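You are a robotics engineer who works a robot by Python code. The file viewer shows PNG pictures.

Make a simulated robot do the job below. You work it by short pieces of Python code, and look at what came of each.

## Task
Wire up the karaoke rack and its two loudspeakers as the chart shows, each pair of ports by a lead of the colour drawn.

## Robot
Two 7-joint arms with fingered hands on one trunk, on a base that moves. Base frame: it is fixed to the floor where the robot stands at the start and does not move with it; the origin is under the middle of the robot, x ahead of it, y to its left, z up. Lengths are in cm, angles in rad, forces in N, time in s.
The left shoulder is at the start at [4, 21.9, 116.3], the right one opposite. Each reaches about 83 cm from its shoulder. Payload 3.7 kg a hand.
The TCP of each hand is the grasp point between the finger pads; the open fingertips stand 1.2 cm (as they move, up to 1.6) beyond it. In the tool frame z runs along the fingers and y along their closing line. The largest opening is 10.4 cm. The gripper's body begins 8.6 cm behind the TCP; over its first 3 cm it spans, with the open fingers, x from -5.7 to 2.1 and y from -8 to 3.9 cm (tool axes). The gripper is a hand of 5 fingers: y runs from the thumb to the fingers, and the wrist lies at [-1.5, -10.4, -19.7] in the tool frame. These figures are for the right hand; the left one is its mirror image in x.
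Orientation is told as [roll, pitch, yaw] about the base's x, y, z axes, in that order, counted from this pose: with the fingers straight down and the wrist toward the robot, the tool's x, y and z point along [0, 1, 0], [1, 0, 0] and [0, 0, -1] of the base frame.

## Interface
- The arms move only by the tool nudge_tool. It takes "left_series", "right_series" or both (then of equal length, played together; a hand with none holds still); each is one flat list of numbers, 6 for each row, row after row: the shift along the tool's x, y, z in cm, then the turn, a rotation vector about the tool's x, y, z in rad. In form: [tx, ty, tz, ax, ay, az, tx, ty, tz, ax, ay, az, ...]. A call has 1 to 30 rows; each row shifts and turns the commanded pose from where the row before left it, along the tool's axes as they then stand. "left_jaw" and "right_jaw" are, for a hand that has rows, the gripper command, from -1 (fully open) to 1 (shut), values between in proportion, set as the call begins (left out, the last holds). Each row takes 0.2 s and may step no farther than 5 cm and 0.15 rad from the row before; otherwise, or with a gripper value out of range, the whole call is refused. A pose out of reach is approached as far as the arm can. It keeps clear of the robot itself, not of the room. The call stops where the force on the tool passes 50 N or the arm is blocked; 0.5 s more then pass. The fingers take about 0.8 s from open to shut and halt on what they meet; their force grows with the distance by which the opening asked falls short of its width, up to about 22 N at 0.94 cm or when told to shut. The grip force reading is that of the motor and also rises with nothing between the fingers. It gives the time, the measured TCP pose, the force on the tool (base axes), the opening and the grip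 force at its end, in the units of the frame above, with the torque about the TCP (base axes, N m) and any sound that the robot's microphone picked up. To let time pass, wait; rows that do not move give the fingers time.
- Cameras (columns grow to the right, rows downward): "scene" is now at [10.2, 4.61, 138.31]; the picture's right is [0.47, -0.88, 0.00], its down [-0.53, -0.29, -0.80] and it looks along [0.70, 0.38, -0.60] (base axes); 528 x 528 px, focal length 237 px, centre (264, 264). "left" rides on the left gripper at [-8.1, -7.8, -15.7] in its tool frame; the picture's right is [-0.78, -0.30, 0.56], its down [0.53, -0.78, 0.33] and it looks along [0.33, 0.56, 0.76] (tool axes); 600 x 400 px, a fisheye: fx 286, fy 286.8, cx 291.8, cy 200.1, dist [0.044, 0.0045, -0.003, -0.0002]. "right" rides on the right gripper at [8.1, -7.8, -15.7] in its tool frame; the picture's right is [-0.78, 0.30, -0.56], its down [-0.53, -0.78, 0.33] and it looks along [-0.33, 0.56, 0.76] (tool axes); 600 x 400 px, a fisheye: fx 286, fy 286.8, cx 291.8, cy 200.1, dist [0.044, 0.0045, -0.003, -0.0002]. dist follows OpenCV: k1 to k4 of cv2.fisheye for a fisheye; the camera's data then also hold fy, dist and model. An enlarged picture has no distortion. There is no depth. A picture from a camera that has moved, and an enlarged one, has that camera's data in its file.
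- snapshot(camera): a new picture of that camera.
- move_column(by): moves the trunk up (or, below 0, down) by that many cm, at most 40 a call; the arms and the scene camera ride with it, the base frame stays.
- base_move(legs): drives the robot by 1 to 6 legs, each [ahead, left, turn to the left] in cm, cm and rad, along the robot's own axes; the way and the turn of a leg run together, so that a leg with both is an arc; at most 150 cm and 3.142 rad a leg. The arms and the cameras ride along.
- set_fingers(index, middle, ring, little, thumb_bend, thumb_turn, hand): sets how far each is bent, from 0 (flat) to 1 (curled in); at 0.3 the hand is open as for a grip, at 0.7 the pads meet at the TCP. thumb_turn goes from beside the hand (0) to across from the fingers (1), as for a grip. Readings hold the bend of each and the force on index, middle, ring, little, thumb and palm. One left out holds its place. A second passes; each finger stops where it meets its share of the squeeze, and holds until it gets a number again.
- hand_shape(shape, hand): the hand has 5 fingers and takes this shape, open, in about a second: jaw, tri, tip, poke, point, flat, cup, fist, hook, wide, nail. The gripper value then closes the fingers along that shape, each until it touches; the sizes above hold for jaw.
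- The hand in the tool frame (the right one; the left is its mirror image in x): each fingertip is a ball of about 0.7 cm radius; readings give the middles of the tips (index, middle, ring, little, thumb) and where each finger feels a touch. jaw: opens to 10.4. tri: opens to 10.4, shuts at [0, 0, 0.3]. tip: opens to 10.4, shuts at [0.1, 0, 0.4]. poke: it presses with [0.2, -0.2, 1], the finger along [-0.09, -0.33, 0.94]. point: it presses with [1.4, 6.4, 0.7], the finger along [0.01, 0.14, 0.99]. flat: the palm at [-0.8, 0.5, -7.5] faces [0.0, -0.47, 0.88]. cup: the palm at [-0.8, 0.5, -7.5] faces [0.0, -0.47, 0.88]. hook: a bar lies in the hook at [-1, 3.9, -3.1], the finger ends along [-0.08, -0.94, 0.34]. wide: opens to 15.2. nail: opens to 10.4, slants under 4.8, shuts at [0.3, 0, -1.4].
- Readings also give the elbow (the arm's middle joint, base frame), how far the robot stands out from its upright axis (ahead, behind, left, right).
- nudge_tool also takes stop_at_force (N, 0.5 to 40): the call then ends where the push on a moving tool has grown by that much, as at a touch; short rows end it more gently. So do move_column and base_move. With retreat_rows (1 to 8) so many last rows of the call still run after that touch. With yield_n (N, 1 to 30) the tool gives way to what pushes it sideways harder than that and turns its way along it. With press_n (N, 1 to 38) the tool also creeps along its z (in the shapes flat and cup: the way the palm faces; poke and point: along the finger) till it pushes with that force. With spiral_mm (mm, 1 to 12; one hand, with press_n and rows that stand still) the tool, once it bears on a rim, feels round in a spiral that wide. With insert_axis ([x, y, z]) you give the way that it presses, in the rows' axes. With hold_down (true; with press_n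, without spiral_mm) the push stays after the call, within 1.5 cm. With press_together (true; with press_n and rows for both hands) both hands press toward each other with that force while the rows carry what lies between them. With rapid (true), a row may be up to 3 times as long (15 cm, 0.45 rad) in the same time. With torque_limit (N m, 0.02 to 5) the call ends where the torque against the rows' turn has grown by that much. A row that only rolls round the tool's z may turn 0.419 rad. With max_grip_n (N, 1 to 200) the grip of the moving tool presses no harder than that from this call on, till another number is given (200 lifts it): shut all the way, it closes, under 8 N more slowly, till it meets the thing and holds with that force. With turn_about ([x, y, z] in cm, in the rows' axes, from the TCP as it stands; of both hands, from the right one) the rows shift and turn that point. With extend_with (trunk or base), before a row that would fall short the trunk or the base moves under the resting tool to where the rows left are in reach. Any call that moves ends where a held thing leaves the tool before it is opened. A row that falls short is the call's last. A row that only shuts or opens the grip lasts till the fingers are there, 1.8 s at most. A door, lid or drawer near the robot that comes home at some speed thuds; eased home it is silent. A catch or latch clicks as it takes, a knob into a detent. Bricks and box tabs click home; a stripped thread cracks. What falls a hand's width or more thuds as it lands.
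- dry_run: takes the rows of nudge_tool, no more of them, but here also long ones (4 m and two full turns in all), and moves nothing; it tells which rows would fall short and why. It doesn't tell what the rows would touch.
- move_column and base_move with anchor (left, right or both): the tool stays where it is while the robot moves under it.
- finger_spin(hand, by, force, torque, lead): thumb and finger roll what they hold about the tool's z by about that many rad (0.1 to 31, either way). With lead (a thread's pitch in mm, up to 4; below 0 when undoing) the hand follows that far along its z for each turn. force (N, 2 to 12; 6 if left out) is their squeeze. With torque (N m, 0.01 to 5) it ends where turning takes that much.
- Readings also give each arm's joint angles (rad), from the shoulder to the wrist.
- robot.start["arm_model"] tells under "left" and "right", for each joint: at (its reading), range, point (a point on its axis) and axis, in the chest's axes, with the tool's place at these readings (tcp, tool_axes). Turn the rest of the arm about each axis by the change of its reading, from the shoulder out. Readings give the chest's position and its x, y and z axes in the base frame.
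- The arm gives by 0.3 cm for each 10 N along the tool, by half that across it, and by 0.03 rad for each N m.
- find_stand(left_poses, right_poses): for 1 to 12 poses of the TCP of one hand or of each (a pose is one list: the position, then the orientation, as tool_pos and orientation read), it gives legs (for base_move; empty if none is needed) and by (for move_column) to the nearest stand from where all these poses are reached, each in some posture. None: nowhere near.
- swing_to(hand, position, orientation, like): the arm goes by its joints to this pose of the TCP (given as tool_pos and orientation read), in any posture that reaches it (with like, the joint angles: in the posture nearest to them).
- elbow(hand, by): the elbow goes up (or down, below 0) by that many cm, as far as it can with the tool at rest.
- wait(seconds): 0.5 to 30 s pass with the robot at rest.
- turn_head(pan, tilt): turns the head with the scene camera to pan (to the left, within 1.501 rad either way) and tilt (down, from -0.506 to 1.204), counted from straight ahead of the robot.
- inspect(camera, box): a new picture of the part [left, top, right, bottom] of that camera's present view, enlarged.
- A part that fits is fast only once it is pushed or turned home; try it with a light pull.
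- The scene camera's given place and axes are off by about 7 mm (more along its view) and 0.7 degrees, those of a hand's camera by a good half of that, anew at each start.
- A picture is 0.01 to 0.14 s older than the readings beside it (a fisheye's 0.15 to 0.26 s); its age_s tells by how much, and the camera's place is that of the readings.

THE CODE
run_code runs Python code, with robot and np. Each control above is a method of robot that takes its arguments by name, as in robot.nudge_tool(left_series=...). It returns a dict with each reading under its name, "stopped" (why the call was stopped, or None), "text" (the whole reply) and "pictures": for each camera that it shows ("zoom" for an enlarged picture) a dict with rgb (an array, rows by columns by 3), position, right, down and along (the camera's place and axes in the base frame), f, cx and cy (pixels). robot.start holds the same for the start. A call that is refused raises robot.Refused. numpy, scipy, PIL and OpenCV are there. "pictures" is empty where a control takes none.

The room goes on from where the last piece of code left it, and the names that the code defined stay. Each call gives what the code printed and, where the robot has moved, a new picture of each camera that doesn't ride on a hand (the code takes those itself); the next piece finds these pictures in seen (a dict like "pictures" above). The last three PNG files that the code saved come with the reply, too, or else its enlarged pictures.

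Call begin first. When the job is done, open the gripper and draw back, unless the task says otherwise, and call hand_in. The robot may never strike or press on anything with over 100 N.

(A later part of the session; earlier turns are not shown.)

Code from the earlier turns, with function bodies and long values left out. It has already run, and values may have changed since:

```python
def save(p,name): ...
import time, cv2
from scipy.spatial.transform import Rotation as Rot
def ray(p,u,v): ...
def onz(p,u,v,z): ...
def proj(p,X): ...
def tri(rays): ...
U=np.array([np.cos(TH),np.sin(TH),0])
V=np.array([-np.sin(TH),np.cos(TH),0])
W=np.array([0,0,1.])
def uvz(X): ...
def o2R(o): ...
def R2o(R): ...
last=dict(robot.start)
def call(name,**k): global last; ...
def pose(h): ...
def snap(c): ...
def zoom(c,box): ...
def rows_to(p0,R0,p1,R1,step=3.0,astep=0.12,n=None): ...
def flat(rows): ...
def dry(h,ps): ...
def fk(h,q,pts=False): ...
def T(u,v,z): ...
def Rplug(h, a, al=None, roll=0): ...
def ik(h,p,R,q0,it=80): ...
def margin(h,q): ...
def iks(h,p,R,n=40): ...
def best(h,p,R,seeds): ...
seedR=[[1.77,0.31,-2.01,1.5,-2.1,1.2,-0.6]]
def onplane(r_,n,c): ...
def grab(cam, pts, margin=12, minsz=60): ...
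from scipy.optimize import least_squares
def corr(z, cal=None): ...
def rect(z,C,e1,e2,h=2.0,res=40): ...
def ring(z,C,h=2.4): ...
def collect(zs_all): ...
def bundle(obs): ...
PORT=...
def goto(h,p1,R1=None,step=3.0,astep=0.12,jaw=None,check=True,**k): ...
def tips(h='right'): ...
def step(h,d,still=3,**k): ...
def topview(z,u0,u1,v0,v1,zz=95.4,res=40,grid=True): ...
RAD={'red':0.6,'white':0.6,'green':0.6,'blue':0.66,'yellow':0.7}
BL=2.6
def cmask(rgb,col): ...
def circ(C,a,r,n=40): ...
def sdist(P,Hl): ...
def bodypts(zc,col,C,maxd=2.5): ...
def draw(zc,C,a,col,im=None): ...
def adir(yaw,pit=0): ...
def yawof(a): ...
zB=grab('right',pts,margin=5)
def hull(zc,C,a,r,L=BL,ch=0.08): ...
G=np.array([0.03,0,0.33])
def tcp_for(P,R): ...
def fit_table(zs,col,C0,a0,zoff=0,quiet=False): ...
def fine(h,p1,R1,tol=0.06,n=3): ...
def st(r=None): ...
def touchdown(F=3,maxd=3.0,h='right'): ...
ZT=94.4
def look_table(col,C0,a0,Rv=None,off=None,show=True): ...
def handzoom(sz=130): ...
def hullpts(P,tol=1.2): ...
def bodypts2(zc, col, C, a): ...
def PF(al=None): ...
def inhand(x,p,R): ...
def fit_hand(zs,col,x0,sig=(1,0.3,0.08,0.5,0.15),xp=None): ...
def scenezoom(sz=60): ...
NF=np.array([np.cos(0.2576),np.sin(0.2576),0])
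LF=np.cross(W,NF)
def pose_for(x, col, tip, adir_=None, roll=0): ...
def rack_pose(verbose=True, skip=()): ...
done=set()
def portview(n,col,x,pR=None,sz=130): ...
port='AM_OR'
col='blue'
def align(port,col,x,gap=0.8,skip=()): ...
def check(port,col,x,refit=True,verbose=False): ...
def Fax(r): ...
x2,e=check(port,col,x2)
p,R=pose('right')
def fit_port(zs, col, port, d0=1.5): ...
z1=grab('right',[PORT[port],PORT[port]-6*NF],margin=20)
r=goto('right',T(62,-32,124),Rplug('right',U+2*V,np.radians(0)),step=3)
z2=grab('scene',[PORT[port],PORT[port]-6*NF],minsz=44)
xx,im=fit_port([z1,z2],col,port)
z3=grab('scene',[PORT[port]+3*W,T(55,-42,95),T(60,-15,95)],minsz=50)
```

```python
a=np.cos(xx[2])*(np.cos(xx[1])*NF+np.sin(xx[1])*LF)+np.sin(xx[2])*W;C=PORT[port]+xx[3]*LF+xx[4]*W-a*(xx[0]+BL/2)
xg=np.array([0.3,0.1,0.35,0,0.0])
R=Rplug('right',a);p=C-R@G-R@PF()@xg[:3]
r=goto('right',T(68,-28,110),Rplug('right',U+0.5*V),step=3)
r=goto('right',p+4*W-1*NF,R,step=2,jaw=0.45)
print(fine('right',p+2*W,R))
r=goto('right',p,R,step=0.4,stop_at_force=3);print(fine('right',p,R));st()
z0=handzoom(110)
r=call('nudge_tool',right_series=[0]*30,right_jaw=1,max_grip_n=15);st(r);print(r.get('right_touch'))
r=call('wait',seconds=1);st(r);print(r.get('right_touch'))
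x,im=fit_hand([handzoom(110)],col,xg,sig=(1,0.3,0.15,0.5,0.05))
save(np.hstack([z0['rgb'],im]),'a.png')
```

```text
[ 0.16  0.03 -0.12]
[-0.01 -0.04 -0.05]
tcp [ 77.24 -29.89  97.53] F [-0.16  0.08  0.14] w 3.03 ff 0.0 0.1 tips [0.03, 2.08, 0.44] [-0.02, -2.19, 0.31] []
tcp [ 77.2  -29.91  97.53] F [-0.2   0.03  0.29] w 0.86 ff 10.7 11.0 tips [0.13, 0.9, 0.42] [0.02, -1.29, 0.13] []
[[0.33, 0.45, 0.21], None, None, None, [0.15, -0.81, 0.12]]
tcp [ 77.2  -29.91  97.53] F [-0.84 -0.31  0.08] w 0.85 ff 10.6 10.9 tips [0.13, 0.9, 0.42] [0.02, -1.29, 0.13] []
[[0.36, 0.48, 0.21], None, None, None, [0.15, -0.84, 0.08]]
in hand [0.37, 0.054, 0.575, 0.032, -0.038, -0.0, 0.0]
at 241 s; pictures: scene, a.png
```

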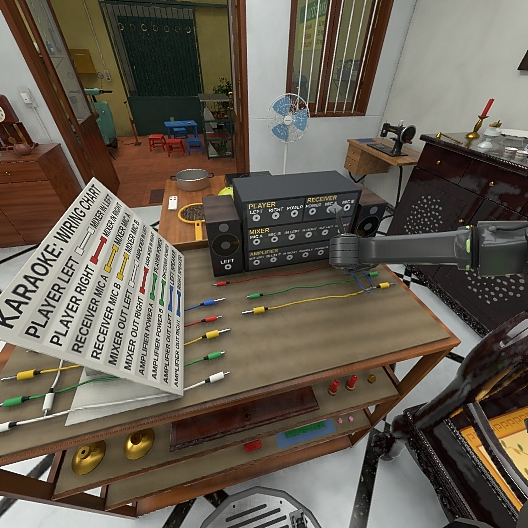

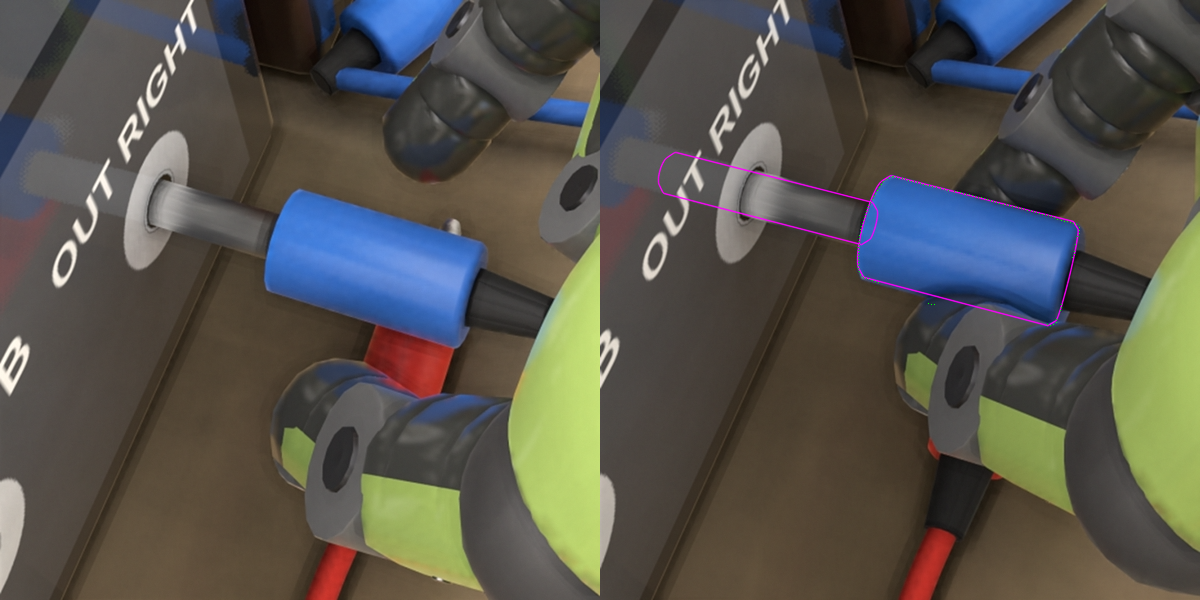

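```python
def push(n=10,ds=0.1,Fmax=9,Fside=3.0):
    w0=last['right_gripper_width']
    for i in range(n):
        p,R=pose('right')
        r=call('nudge_tool',right_series=flat([list(R.T@NF*ds)+[0,0,0]]+[[0]*6]*3));st(r)
        F=np.array(r['right_mean force'])
        if r['stopped'] or Fax(r)>Fmax or np.hypot(F@LF,F[2])>Fside or r['right_gripper_width']<w0-0.3: break
    return r
r=push(14,0.1,9)
x,e=check(port,col,x);save(portview(port,col,x),'a.png')
```

```text
tcp [ 77.23 -29.7   97.27] F [-4.6  -3.07 -0.03] w 0.96 ff 10.5 11.0 tips [0.23, 0.56, 0.27] [0.08, -0.84, 0.09] []
in hand [0.54, 0.238, 0.591, 0.08, -0.058, -0.0, 0.0]
tip-port [1.23 0.13 0.18] dir [0.99 0.09 0.05]
at 243 s; pictures: scene, a.png
```

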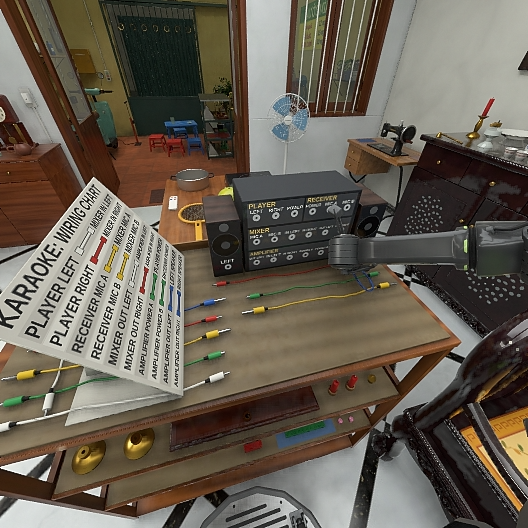

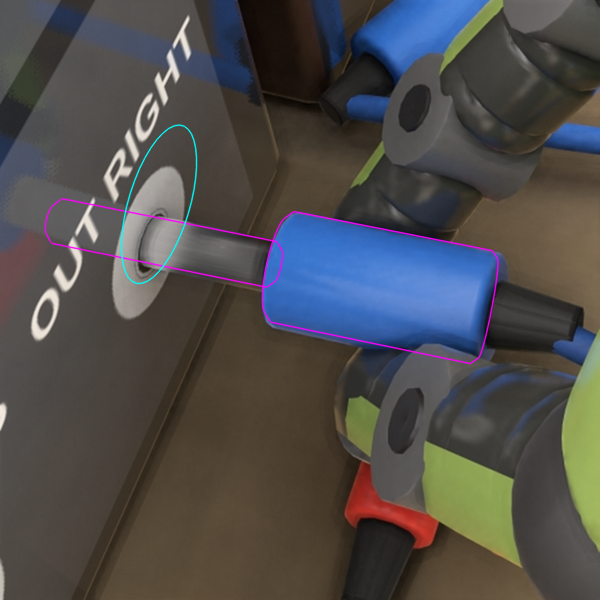

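```python
def sounds(r): return [l for l in r['text'].split('\n') if not l.startswith(('left','right','time','trunk','robot x','stands','chest','head'))]
def Fv(r):
    F=np.array(r.get('right_mean force',r['right_wrist_force']));return np.array([F@NF,F@LF,F[2]])
def nudge(d,still=3,**k):
    p,R=pose('right');d=d[0]*NF+d[1]*LF+d[2]*W;n=max(1,int(np.ceil(np.linalg.norm(d)/0.5)))
    r=call('nudge_tool',right_series=flat([list(R.T@d/n)+[0,0,0]]*n+[[0]*6]*still),**k)
    print('tcp',uvz(pose('right')[0]),'F',Fv(r),'w',r['right_gripper_width'],'ff',r['right_finger forces'][0],r['right_finger forces'][4],r['right_fingertips'][0],r['right_fingertips'][4],sounds(r));return r
ims=[]
r=nudge([0,-0.2,0])
for i in range(6):
    F=Fv(r);r=nudge([0.12,np.clip(F[1]*0.04,-.1,.1),np.clip(F[2]*0.04,-.1,.1)])
    ims.append(grab('right',[PORT[port],PORT[port]-5*NF],margin=15)['rgb'])
    if Fv(r)[0]<-11 or r['stopped']: break
while len(ims)<6: ims.append(ims[-1]*0)
save(cv2.resize(np.vstack([np.hstack(ims[:3]),np.hstack(ims[3:])]),None,fx=0.75,fy=0.75),'a.png')
```

```text
tcp [ 77.13 -30.14  97.14] F [-4.46  0.05 -1.09] w 0.81 ff 13.3 10.9 [0.58, 0.53, 0.31] [0.08, -0.84, 0.09] []
tcp [ 77.16 -30.16  97.15] F [-5.08  0.77 -1.58] w 0.81 ff 13.8 11.1 [0.58, 0.53, 0.31] [0.08, -0.84, 0.09] []
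tcp [ 77.15 -30.13  97.07] F [-7.04  0.37 -0.85] w 0.81 ff 13.7 11.0 [0.61, 0.48, 0.24] [-0.09, -0.86, 0.07] []
tcp [ 77.15 -30.11  97.16] F [-8.77  0.04 -0.77] w 0.82 ff 13.7 10.8 [0.61, 0.48, 0.24] [-0.09, -0.86, 0.07] []
tcp [ 77.15 -30.11  97.16] F [-9.2  -0.18 -0.47] w 0.82 ff 13.8 10.9 [0.61, 0.48, 0.24] [-0.09, -0.86, 0.07] []
tcp [ 77.28 -30.15  97.18] F [-10.27  -0.02  -0.38] w 0.82 ff 13.7 10.9 [0.61, 0.48, 0.24] [-0.13, -0.88, 0.01] []
tcp [ 77.36 -30.18  97.08] F [-10.67  -0.59  -0.45] w 0.82 ff 13.4 10.7 [0.61, 0.48, 0.24] [-0.23, -0.9, 0.04] []
at 249 s; pictures: scene, a.png
```

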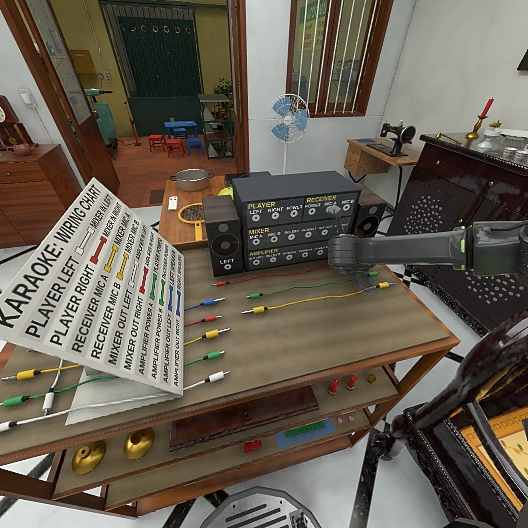

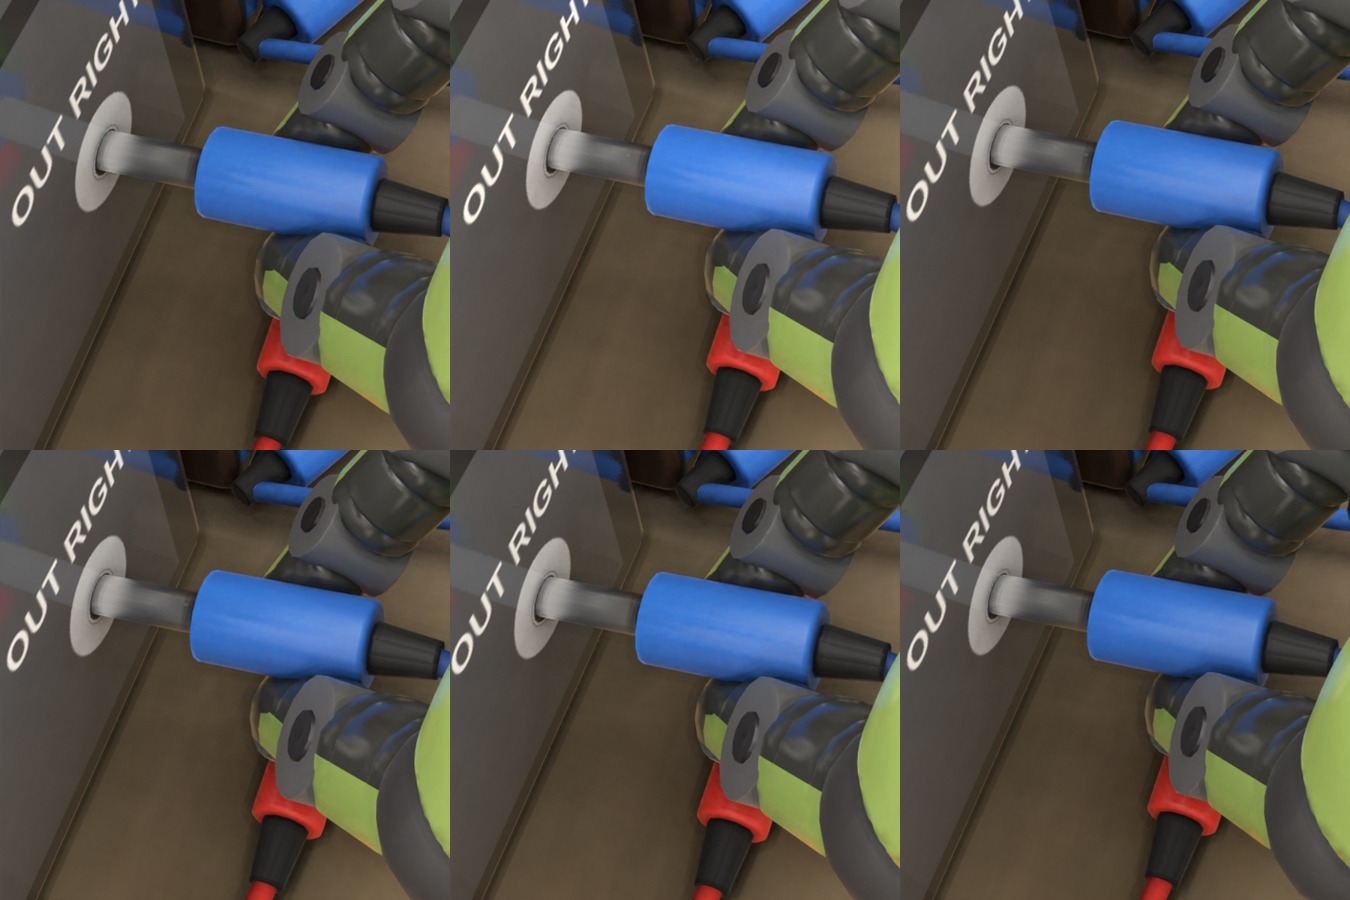

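```python
def refz(z,pr,Rr):
    # picture whose pose is corrected to the refined tool pose
    o=dict(z);D=Rr@z['tR'].T;o['position']=pr+D@(np.array(z['position'])-z['tp'])
    for k in ['right','down','along']:o[k]=D@np.array(z[k])
    o['tp'],o['tR']=pr,Rr;return o
def seat(port,col,d0=1.5,verbose=True):
    pr,Rr=rack_pose(verbose);z=refz(grab('right',[PORT[port],PORT[port]-5*NF],margin=15),pr,Rr)
    return fit_port([z],col,port,d0)
xx,im1=seat(port,col,1.7)
r=nudge([-0.6,0,0])
xx,im2=seat(port,col,1.7)
save(np.hstack([im1,im2]),'a.png');print(r['right_torque'],r.get('right_touch'))
```

```text
rings ['RC_A', 'MX_IR', 'MX_OL', 'MX_OR', 'AM_PB', 'SP_R'] shift [-0.07  0.13  0.11] rot [-0.0017, -0.0012, 0.0005] res 0.004
AM_OR gap,yaw,pitch,dv,dz [1.696, 0.086, -0.013, 0.008, 0.037]
tcp [ 77.24 -30.16  97.07] F [-3.21 -0.81 -0.35] w 0.82 ff 12.4 10.4 [0.61, 0.48, 0.24] [-0.05, -0.94, 0.1] []
rings ['RC_A', 'MX_IR', 'MX_OL', 'MX_OR', 'AM_PA', 'AM_PB', 'SP_R'] shift [-0.03  0.07  0.2 ] rot [-0.0002, -0.0018, 0.0001] res 0.004
AM_OR gap,yaw,pitch,dv,dz [1.714, 0.075, -0.029, 0.015, 0.038]
[0.01, -0.02, -0.13] [[0.79, 0.35, -0.07], None, None, None, [0.07, -0.84, -0.83]]
at 250 s; pictures: scene, a.png
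```

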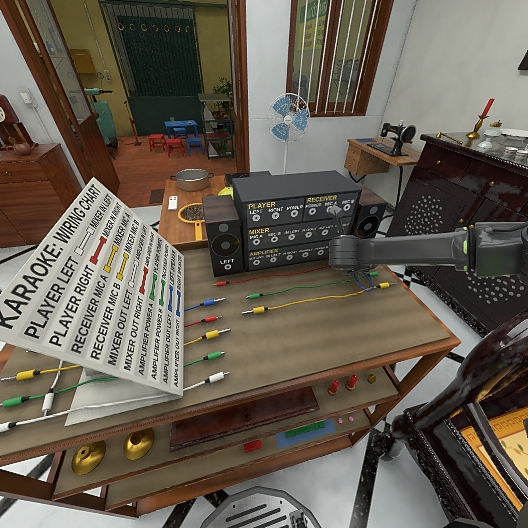

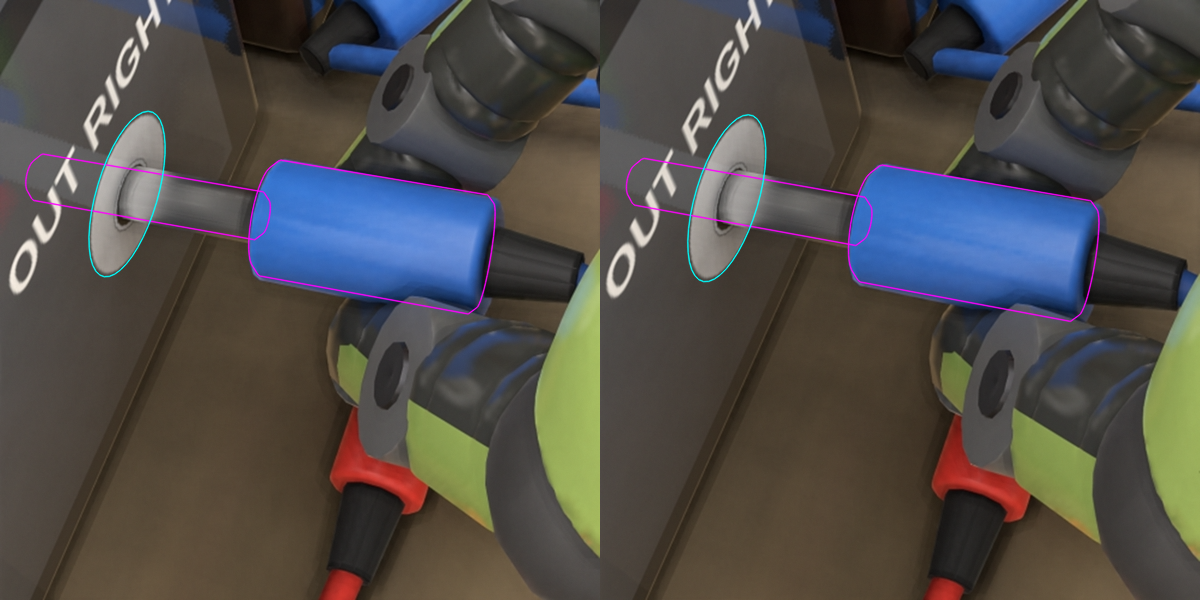

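```python
r=nudge([-0.25,0,0])
r=call('nudge_tool',right_series=[0]*24,right_jaw=0.45);print(sounds(r))
r=nudge([0,0,2.5])
xx,im1=seat(port,col,1.7)
r=goto('right',T(70,-22,110),Rplug('right',U+0.3*V,np.radians(33)),step=3)
r=goto('right',T(62,-32,124),Rplug('right',U+2*V,np.radians(0)),step=3);call('wait',seconds=0.5)
z2=grab('scene',[PORT[port],PORT[port]-6*NF],minsz=44)
xx2,im2=fit_port([z2],col,port)
z3=grab('scene',[PORT['MX_OR'],PORT['AM_PA'],PORT['RC_B'],PORT['MX_IR']],minsz=44)
save(np.hstack([im1,im2,cv2.resize(z3['rgb'],(600,600))]),'a.png')
```

```text
tcp [ 77.21 -30.17  97.11] F [-0.43 -1.12 -2.21] w 0.82 ff 13.2 10.7 [0.61, 0.48, 0.24] [-0.05, -0.94, 0.1] []
[]
tcp [ 77.01 -30.09 100.07] F [ 0.25  0.33 -0.07] w 2.93 ff 0.0 0.1 [-0.01, 2.23, 0.39] [-0.02, -2.38, 0.35] []
rings ['RC_A', 'RC_B', 'MX_IR', 'MX_OL', 'MX_OR', 'AM_PA', 'AM_PB', 'SP_R'] shift [ 0.04 -0.01  0.05] rot [0.0012, -0.0023, -0.0005] res 0.003
AM_OR gap,yaw,pitch,dv,dz [1.802, -0.008, 0.038, 0.026, 0.017]
AM_OR gap,yaw,pitch,dv,dz [1.623, 0.075, 0.117, 0.08, -0.001]
at 259 s; pictures: scene, a.png
```

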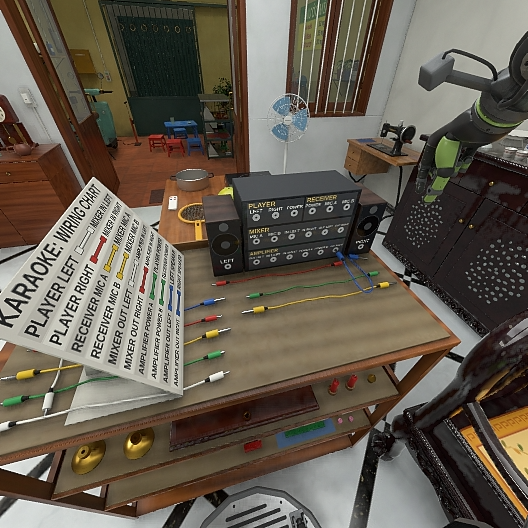

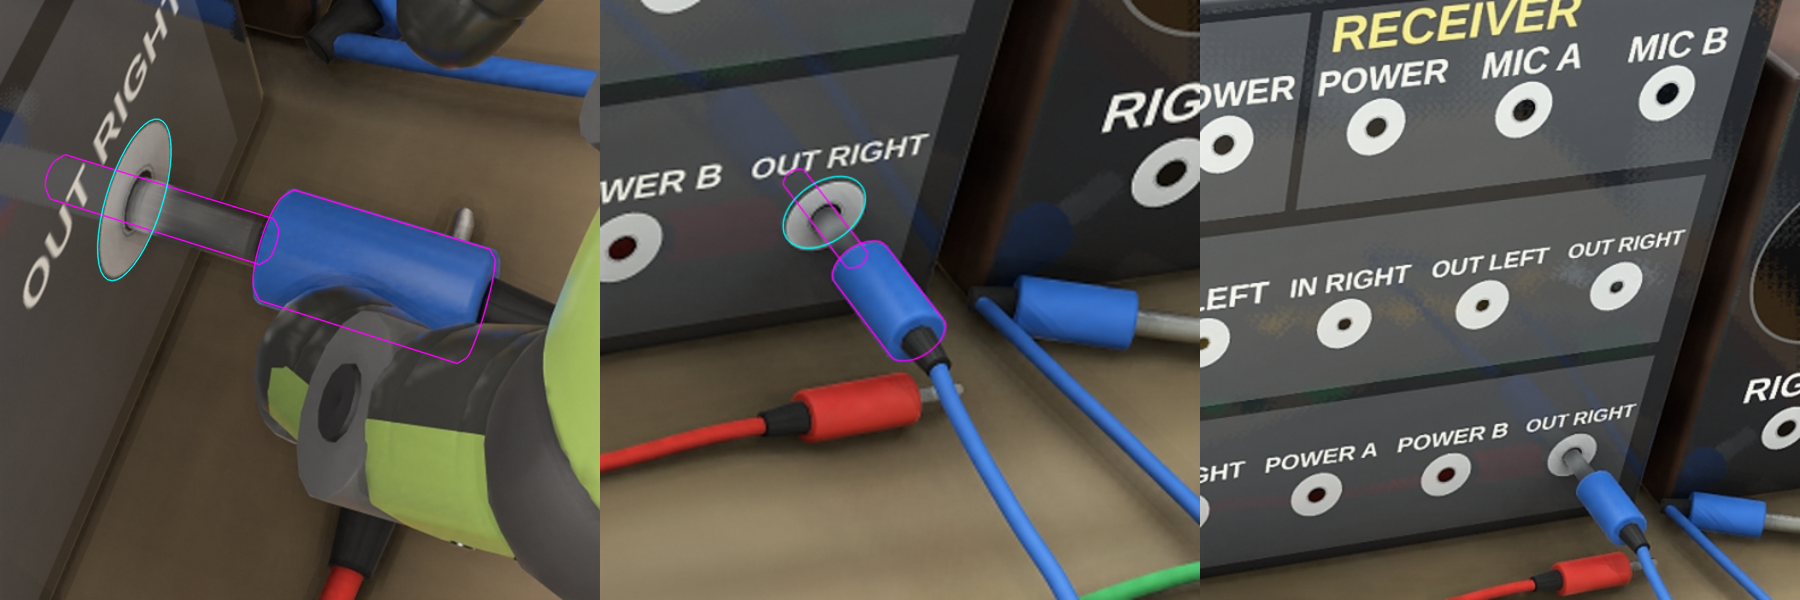

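```python
gap=1.75;pit=0.1
a=np.cos(pit)*NF+np.sin(pit)*W;S=PORT[port]-a*(gap+BL+0.75)
xs=np.array([0.1,0.1,-0.12])
R=Rplug('right',NF);p=S-R@G-R@PF()@xs
r=goto('right',T(68,-28,110),Rplug('right',U+0.5*V),step=3)
r=goto('right',p+4*W-1*NF,R,step=2,jaw=0.55)
print(fine('right',p+2*W,R))
r=goto('right',p,R,step=0.4,stop_at_force=3);print(fine('right',p,R));st()
z0=handzoom(130)
r=call('nudge_tool',right_series=[0]*36,right_jaw=1,max_grip_n=5);st(r);print(r.get('right_touch'))
z1=handzoom(130)
r=nudge([0,0,0.45])
xx,im=seat(port,col,1.7)
save(np.hstack([z0['rgb'],z1['rgb'],im]),'a.png')
```

```text
[0.12 0.04 0.02]
[ 0.07 -0.03 -0.06]
tcp [ 75.56 -29.73  97.78] F [ 0.17  0.29 -0.12] w 2.01 ff 0.1 0.0 tips [-0.04, 1.88, 0.37] [0.01, -2.07, 0.3] []
tcp [ 75.42 -29.82  97.85] F [-1.05 -0.11 -0.07] w 0.05 ff 4.3 3.8 tips [0.12, 0.72, 0.51] [-0.05, -1.03, 0.24] []
[[0.6, 0.41, 0.54], None, None, None, [0.16, -0.56, 0.3]]
tcp [ 75.45 -29.88  98.04] F [-2.29 -0.36 -1.58] w 0.05 ff 6.0 4.9 [0.12, 0.72, 0.51] [-0.05, -1.03, 0.24] []
rings ['RC_A', 'MX_IR', 'MX_OL', 'MX_OR', 'AM_PA', 'AM_PB', 'SP_R'] shift [0.01 0.06 0.07] rot [-0.0008, -0.0015, 0.0003] res 0.003
AM_OR gap,yaw,pitch,dv,dz [1.817, 0.006, -0.046, 0.008, 0.048]
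at 273 s; pictures: scene, a.png
```

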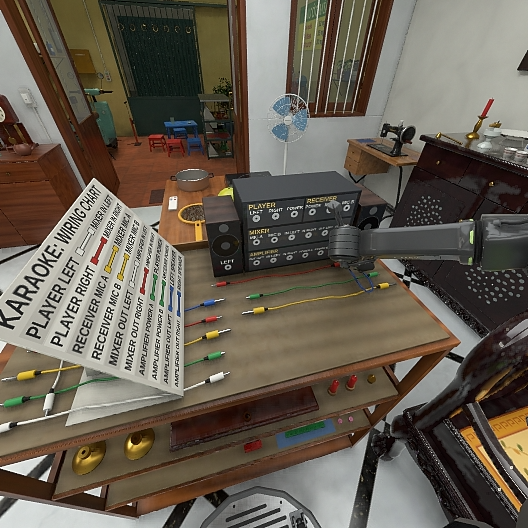

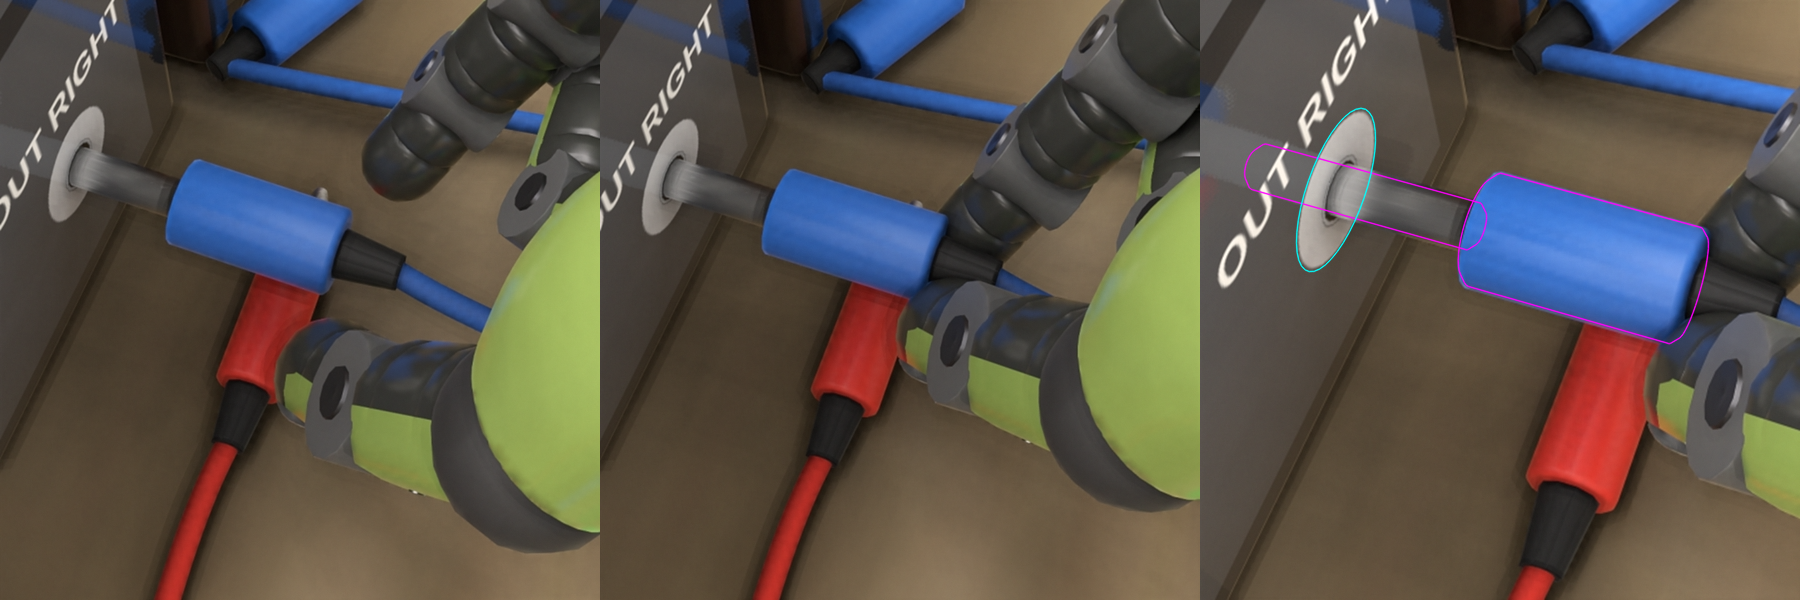

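```python
r=nudge([0,-0.02,-0.25],still=5)
ims=[]
for i in range(8):
    F=Fv(r);r=nudge([0.15,np.clip(F[1]*0.08,-.1,.1),np.clip(F[2]*0.08,-.1,.1)],still=5);print('   tq',r['right_torque'])
    if Fv(r)[0]<-10 or r['stopped']: break
xx,im=seat(port,col,1.5);save(im,'a.png')
```

```text
tcp [ 75.42 -29.88  97.99] F [-0.89 -0.21 -0.74] w 0.01 ff 4.0 3.4 [0.12, 0.75, 0.41] [-0.05, -1.03, 0.24] []
tcp [ 75.46 -29.99  97.95] F [-3.5  -0.31 -0.19] w 0.02 ff 7.5 5.4 [0.1, 0.71, 0.49] [0.04, -0.94, 0.39] []
   tq [0.02, 0.03, -0.06]
tcp [ 75.54 -29.87  97.98] F [-3.78 -0.47 -0.57] w 0.02 ff 7.4 5.6 [0.15, 0.75, 0.45] [0.02, -1.01, 0.32] []
   tq [0.02, 0.0, -0.05]
tcp [ 75.81 -29.88  97.82] F [-2.62 -0.67  0.14] w 0.02 ff 7.1 5.5 [0.15, 0.75, 0.45] [0.02, -1.01, 0.32] []
   tq [-0.02, 0.02, -0.05]
tcp [ 75.87 -29.9   97.97] F [-3.08 -0.44 -0.43] w 0.02 ff 7.3 5.5 [0.15, 0.75, 0.45] [0.02, -1.01, 0.32] []
   tq [-0.04, -0.03, -0.04]
tcp [ 76.07 -30.09  97.92] F [-4.21 -0.07 -0.59] w 0.02 ff 7.3 5.9 [0.15, 0.75, 0.45] [0.02, -1.01, 0.32] []
   tq [0.02, 0.02, -0.03]
tcp [ 75.98 -29.98  97.94] F [-5.55  0.34 -0.7 ] w 0.02 ff 8.0 6.0 [0.15, 0.75, 0.45] [0.02, -1.01, 0.32] []
   tq [-0.01, 0.01, -0.05]
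tcp [ 76.08 -29.95  97.85] F [-6.06  0.07 -0.12] w 0.02 ff 8.5 5.8 [0.15, 0.75, 0.45] [0.02, -1.01, 0.32] []
   tq [-0.01, 0.02, -0.06]
tcp [ 76.31 -29.98  97.78] F [-7.98 -0.34 -0.64] w 0.02 ff 9.6 5.7 [0.08, 0.72, 0.53] [-0.12, -0.95, 0.29] []
   tq [0.0, -0.01, -0.06]
rings ['RC_A', 'MX_IR', 'MX_OL', 'MX_OR', 'AM_PA', 'AM_PB', 'SP_R'] shift [-0.05  0.1   0.19] rot [-0.0003, -0.0007, -0.0002] res 0.003
AM_OR gap,yaw,pitch,dv,dz [1.082, 0.017, -0.0, 0.006, 0.055]
at 285 s; pictures: scene, a.png
```

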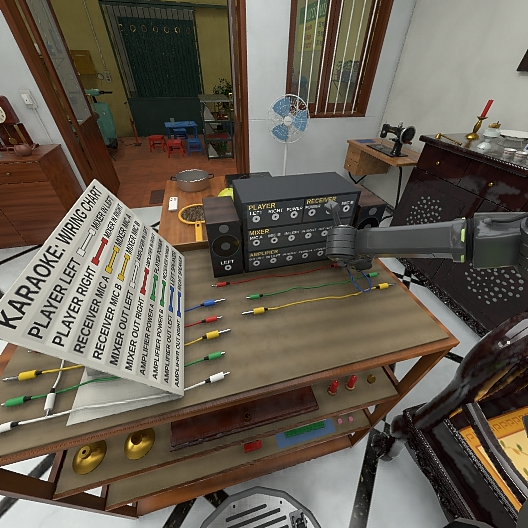

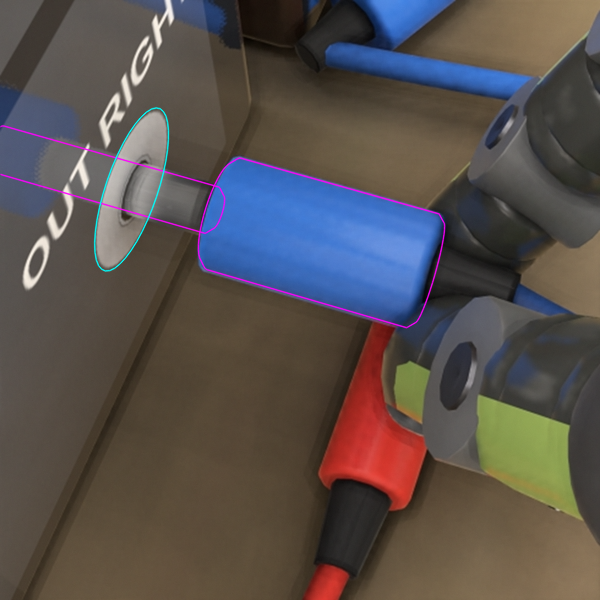

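```python
def turn(axis,ang,about=None,still=3,n=None):
    p,R=pose('right');about=p+R@G if about is None else about
    D=Rot.from_rotvec(np.array(axis,float)*ang).as_matrix()
    rows=rows_to(p,R,about+D@(p-about),D@R,1.0,0.05,n)+[[0]*6]*still
    r=call('nudge_tool',right_series=flat(rows));print('turn',ang,'F',Fv(r),'tq',r['right_torque'],'ff',r['right_finger forces'][0],r['right_finger forces'][4],sounds(r));return r
r=turn(W,-0.06);r=turn(W,-0.06)
for i in range(8):
    F=Fv(r);r=nudge([0.15,np.clip(F[1]*0.06,-.1,.1),np.clip(F[2]*0.06,-.1,.1)],still=5);print('   tq',r['right_torque'])
    if Fv(r)[0]<-11 or r['stopped']: break
xx,im=seat(port,col,0.6);save(im,'a.png')
```

```text
turn -0.06 F [-7.46  0.17  0.08] tq [0.0, 0.02, -0.01] ff 8.6 5.9 []
turn -0.06 F [-6.43 -0.   -0.22] tq [0.03, 0.04, 0.01] ff 8.1 6.0 []
tcp [ 76.37 -29.84  97.9 ] F [-7.1   0.4  -0.23] w 0.02 ff 8.4 6.0 [0.16, 0.74, 0.48] [-0.18, -0.91, 0.33] []
   tq [-0.01, 0.02, -0.02]
tcp [ 76.58 -29.95  97.84] F [-9.89 -0.06 -0.3 ] w 0.02 ff 10.0 6.2 [0.08, 0.71, 0.56] [-0.29, -0.97, 0.39] []
   tq [0.01, 0.01, -0.05]
tcp [ 76.63 -29.99  97.81] F [-10.99   1.14   0.15] w 0.02 ff 10.2 6.7 [0.08, 0.71, 0.56] [-0.29, -0.97, 0.39] []
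   tq [-0.03, 0.02, -0.04]
tcp [ 76.89 -29.94  97.83] F [-9.05  0.57  0.36] w 0.02 ff 9.5 6.2 [0.08, 0.71, 0.56] [-0.29, -0.97, 0.39] []
   tq [0.02, 0.0, -0.04]
tcp [ 76.94 -29.83  97.77] F [-7.91 -0.21 -0.16] w 0.02 ff 9.4 5.9 [0.08, 0.71, 0.56] [-0.29, -0.97, 0.39] []
   tq [-0.03, 0.03, -0.07]
tcp [ 77.09 -29.84  97.68] F [-8.78 -0.34  0.36] w 0.02 ff 9.5 6.0 [0.08, 0.71, 0.56] [-0.29, -0.97, 0.39] []
   tq [0.01, 0.04, -0.05]
tcp [ 77.27 -29.85  97.72] F [-7.9  -0.52  0.01] w 0.02 ff 9.3 5.9 [0.08, 0.71, 0.56] [-0.29, -0.97, 0.39] []
   tq [-0.03, 0.02, -0.03]
tcp [ 77.49 -29.71  97.91] F [-7.98 -0.6  -0.39] w 0.02 ff 9.3 6.0 [0.08, 0.71, 0.56] [-0.29, -0.97, 0.39] ['heard: snap']
   tq [0.0, 0.0, -0.04]
rings ['RC_A', 'MX_OL', 'MX_OR', 'AM_PB'] shift [-0.01 -0.03  0.07] rot [-0.0006, -0.0005, -0.0003] res 0.003
AM_OR gap,yaw,pitch,dv,dz [0.016, 0.006, -0.028, 0.03, 0.084]
at 298 s; pictures: scene, a.png
```

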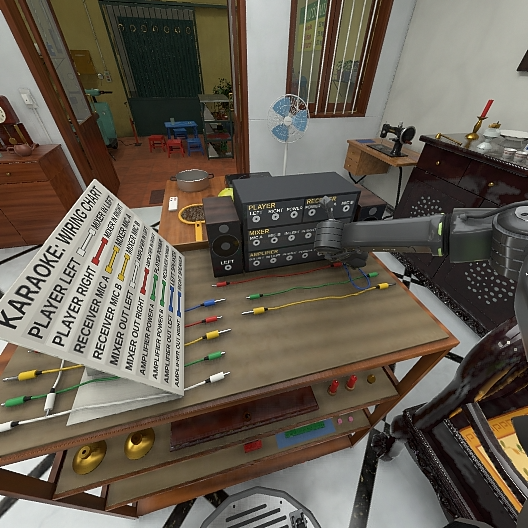

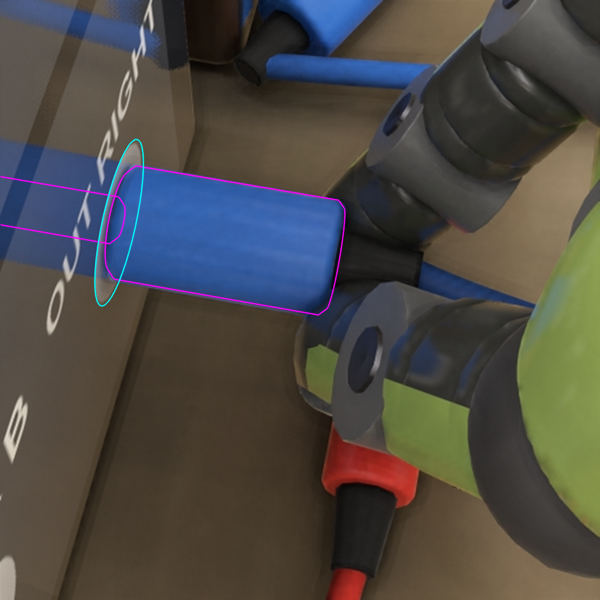

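```python
r=nudge([-0.6,0,0]);r=nudge([-0.3,0,0]);r=nudge([-0.15,0,0])
xx,im=seat(port,col,0.1)
r=call('nudge_tool',right_series=[0]*24,right_jaw=0.55);print(sounds(r))
r=nudge([-0.5,0,2.5]);done.add(port)
r=goto('right',T(70,-26,108),Rplug('right',U+0.3*V,np.radians(33)),step=3)
r=goto('right',T(62,-30,118),Rplug('right',V,np.radians(10)),step=3);call('wait',seconds=0.5)
def overview():
    z=grab('right',[T(81,-45,94.4),T(81,-10,94.4),T(55,-45,94.4),T(55,-10,94.4)],margin=5);return z
z=overview();save(np.hstack([im,z['rgb']]),'a.png')
s=snap('right');s=dict(s);s['cam']='right';s['tp'],s['tR']=pose('right')
save(topview(s,48,84,-46,10,95,res=18),'b.png')
```

```text
tcp [ 77.24 -29.76  97.69] F [-0.01 -0.83  1.07] w 0.02 ff 5.0 4.2 [0.27, 0.71, 0.52] [-0.17, -1.01, 0.42] []
tcp [ 77.25 -29.81  97.55] F [ 3.28 -0.25  0.12] w 0.02 ff 5.6 5.5 [0.21, 0.46, 0.52] [0.0, -0.95, 0.41] []
tcp [ 77.   -29.81  97.58] F [ 5.56 -0.56 -0.38] w 0.02 ff 5.2 4.8 [0.3, 0.45, 0.39] [0.14, -0.97, 0.47] []
rings ['RC_A', 'MX_OL', 'MX_OR', 'AM_PB', 'SP_R'] shift [0.09 0.08 0.01] rot [-0.0008, -0.0013, 0.0009] res 0.003
AM_OR gap,yaw,pitch,dv,dz [0.017, -0.019, -0.022, 0.054, 0.069]
[]
tcp [ 76.25 -29.76 100.19] F [ 0.1  -0.23 -0.2 ] w 2.66 ff 0.0 0.0 [0.06, 1.95, 0.34] [0.04, -1.97, 0.33] []
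at 311 s; pictures: scene, a.png, b.png
```

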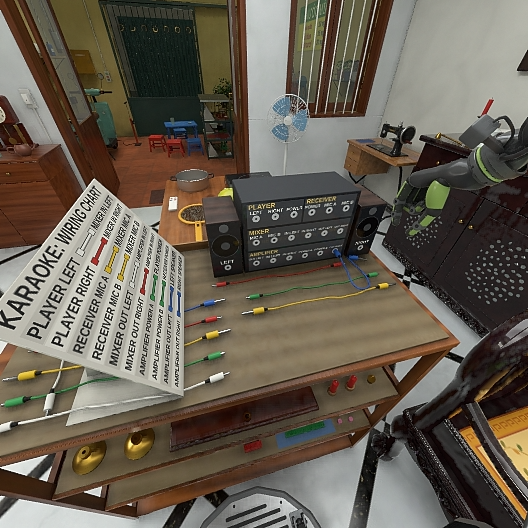

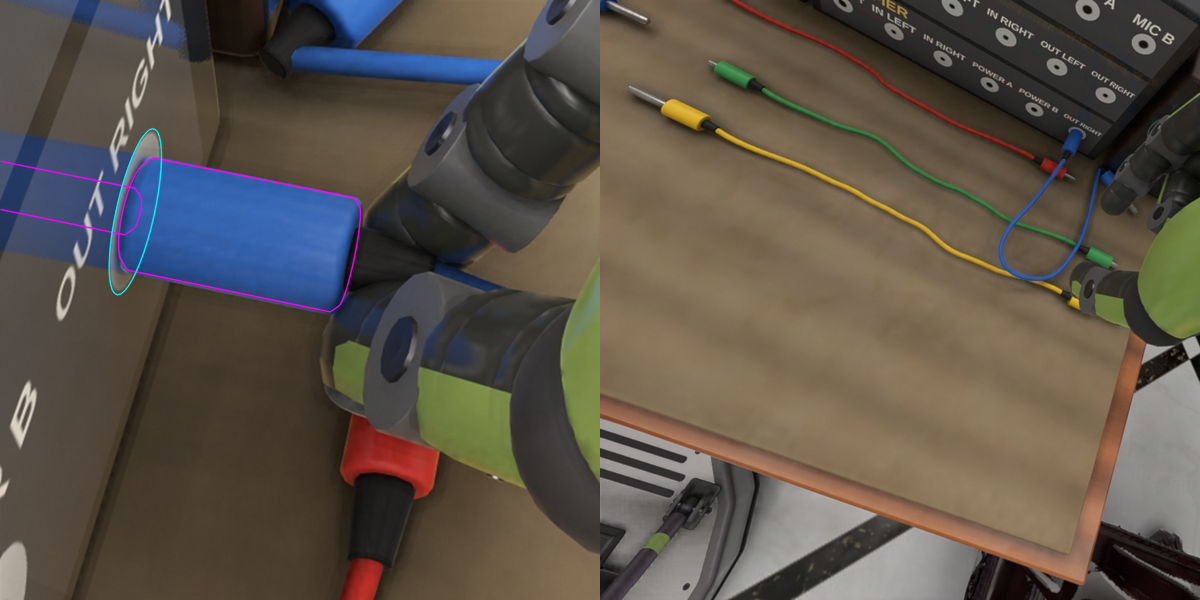

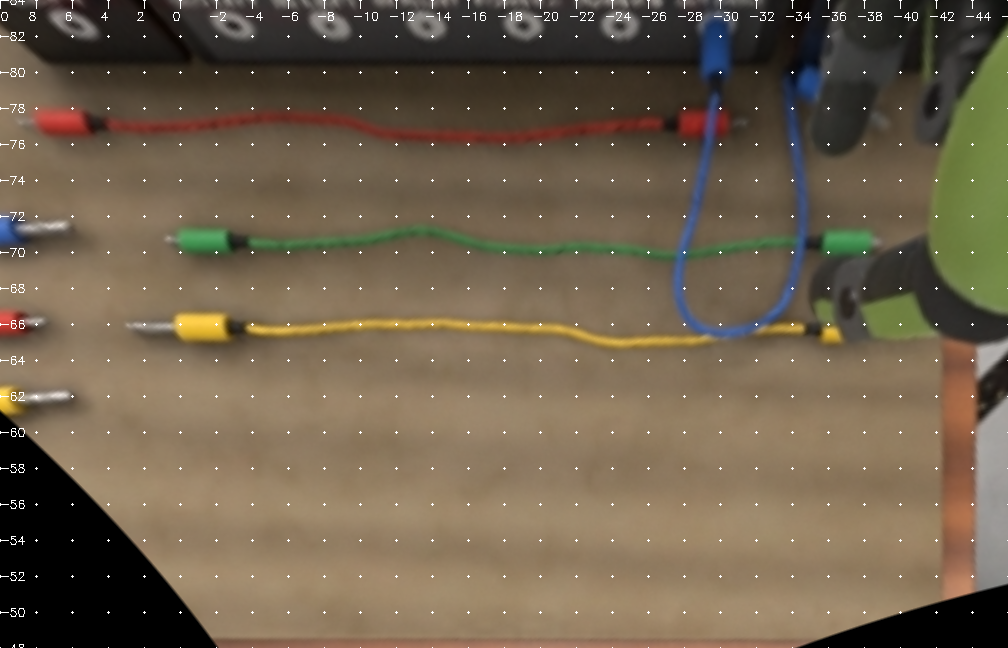

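```python
def hsnap():
    s=dict(snap('right'));s['cam']='right';s['tp'],s['tR']=pose('right');return s
r=goto('right',T(70,-39,103),Rplug('right',U+0.3*V,np.radians(25)),step=3);call('wait',seconds=0.5)
zA=grab('right',[T(81,-41,94.4),T(81,-27,94.4),T(66,-41,94.4),T(66,-27,94.4)],margin=5)
r=goto('right',T(64,-38,108),Rplug('right',V,np.radians(33)),step=3);call('wait',seconds=0.5)
zB=grab('right',[T(81,-41,94.4),T(81,-27,94.4),T(66,-41,94.4),T(66,-27,94.4)],margin=5)
save(np.hstack([topview(zA,63,82,-42,-25,94.9,35),topview(zB,63,82,-42,-25,94.9,35)]),'a.png')
print(uvz(zA['position']),uvz(zB['position']))
```

```text
SHORT by 0.6 0.05 [0.435, 1.082, 0.239, 1.433, -1.618, 1.515, -3.009]
Traceback (most recent call last):
  File "code46", line 6, in <module>
    r=goto('right',T(64,-38,108),Rplug('right',V,np.radians(33)),step=3);call('wait',seconds=0.5)
  File "code17", line 14, in goto
    print('SHORT by',round(e,2),round(a,3),r[h+'_joint angles']);raise RuntimeError('short')
                                                                 ^^^^^^^^^^^^^^^^^^^^^^^^^^^
RuntimeError: short
at 319 s; pictures: scene, 704_zoom.png
```

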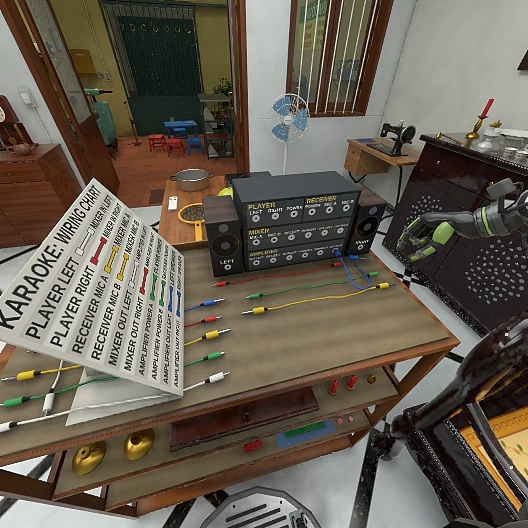

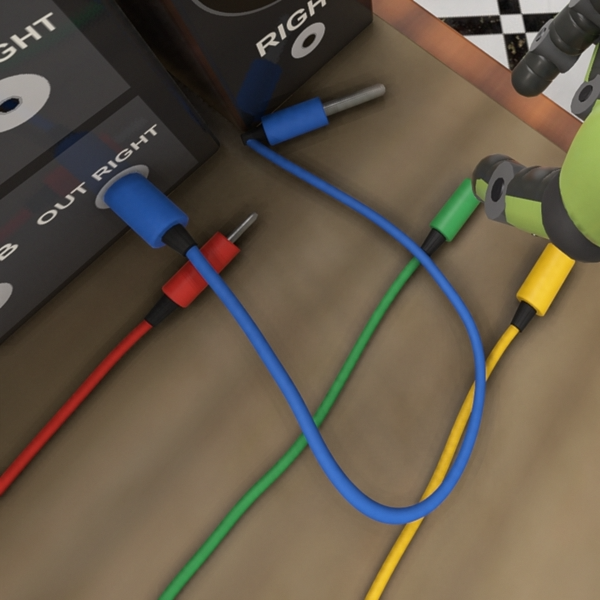

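```python
print(uvz(np.array(last['right_elbow'])),uvz(fk('right',last['right_joint angles'],True)[2][5]))
call('wait',seconds=0.5)
zB=grab('right',[T(81,-41,94.4),T(81,-27,94.4),T(66,-41,94.4),T(66,-27,94.4)],margin=5)
save(np.hstack([topview(zA,63,82,-42,-25,94.9,35),topview(zB,63,82,-42,-25,94.9,35)]),'a.png')
print(uvz(zA['position']),uvz(zB['position']))
r=goto('right',T(64,-28,114),Rplug('right',V+0.6*U,np.radians(33)),step=3);print(r['right_joint angles'],uvz(np.array(r['right_elbow'])))
r=call('elbow',hand='right',by=15);print(r['right_joint angles'],uvz(np.array(r['right_elbow'])))
```

```text
[ 29.2  -40.57 109.18] [ 53.5  -49.32 123.57]
[ 68.53 -31.23 120.54] [ 56.58 -39.   125.54]
[0.394, 1.134, 0.22, 2.049, -1.977, 1.517, -2.037] [ 28.22 -41.32 110.22]
[-0.227, 1.506, 0.545, 2.053, -1.794, 1.105, -1.908] [ 22.75 -44.17 120.83]
at 323 s; pictures: scene, a.png
```

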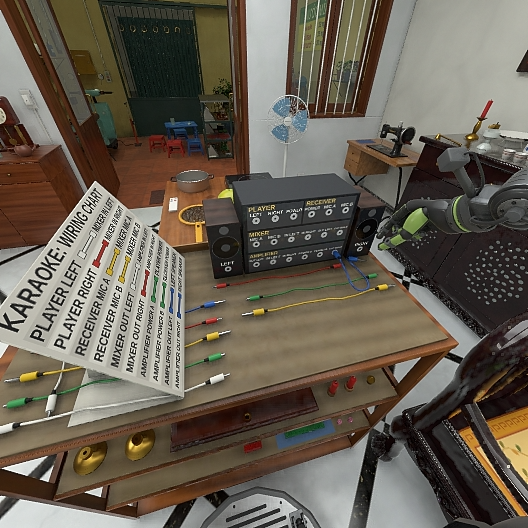

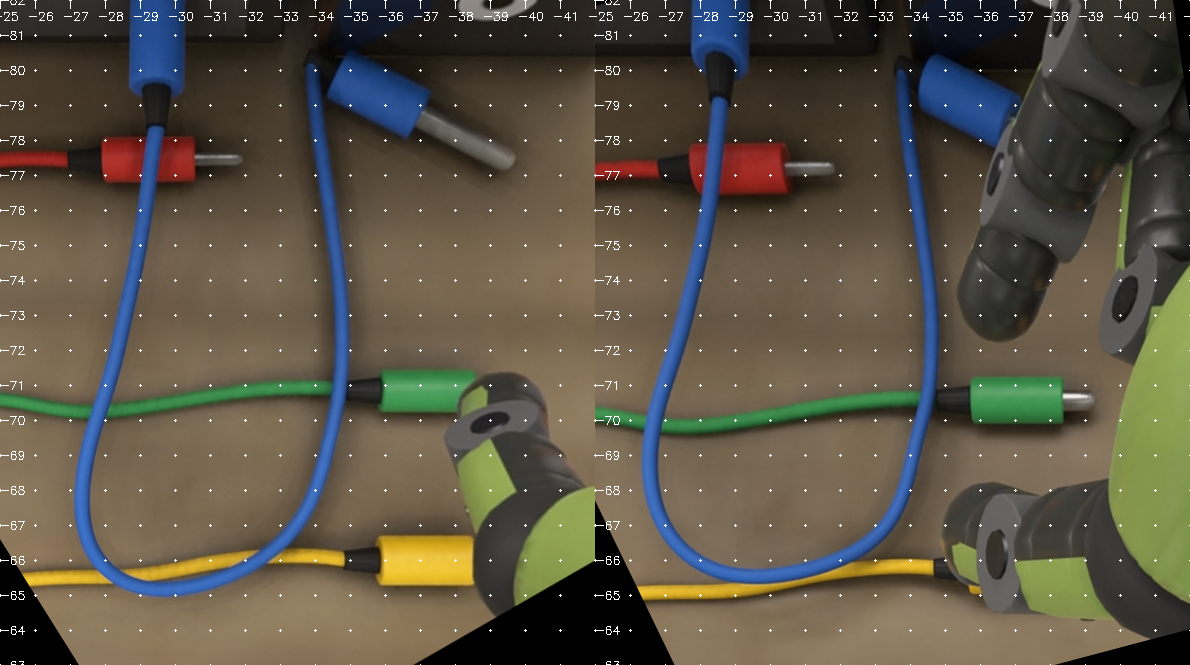

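```python
def J(): print('q',last['right_joint angles'],'elbow',uvz(np.array(last['right_elbow'])))
r=goto('right',T(68,-30,110),Rplug('right',U),step=3);J()
print(best('right',*pose('right'),seedR))
a=adir(0.12);P=T(76.0,-34.35,ZT+0.95);R=Rplug('right',a,roll=0.05)
print(dry('right',[(tcp_for(P,R),R)])['text'][:300])
r=goto('right',tcp_for(P,R)+4*W,R,jaw=0.62);J()
print(fine('right',tcp_for(P,R)+1.2*W,R))
z0=handzoom(130);save(z0,'a.png')
```

```text
q [-0.661, 2.203, 0.567, 2.033, -2.039, 1.421, -0.377] elbow [ 34.92 -37.35 135.64]
[ 2.2   1.09 -2.18  2.04 -2.16  1.63 -0.49]
every row is in reach
right fingertips at the last pose, as now bent (base frame): [[82.8, -15.3, 95.2], [78.9, -14.7, 99.0], [77.0, -15.0, 98.9], [75.8, -15.3, 98.8], [81.4, -11.7, 95.4]]
q [-0.99, 2.243, 0.536, 1.677, -2.175, 1.0, -0.447] elbow [ 39.41 -36.29 131.35]
[-0.07 -0.05 -0.08]
at 331 s; pictures: scene, a.png
```

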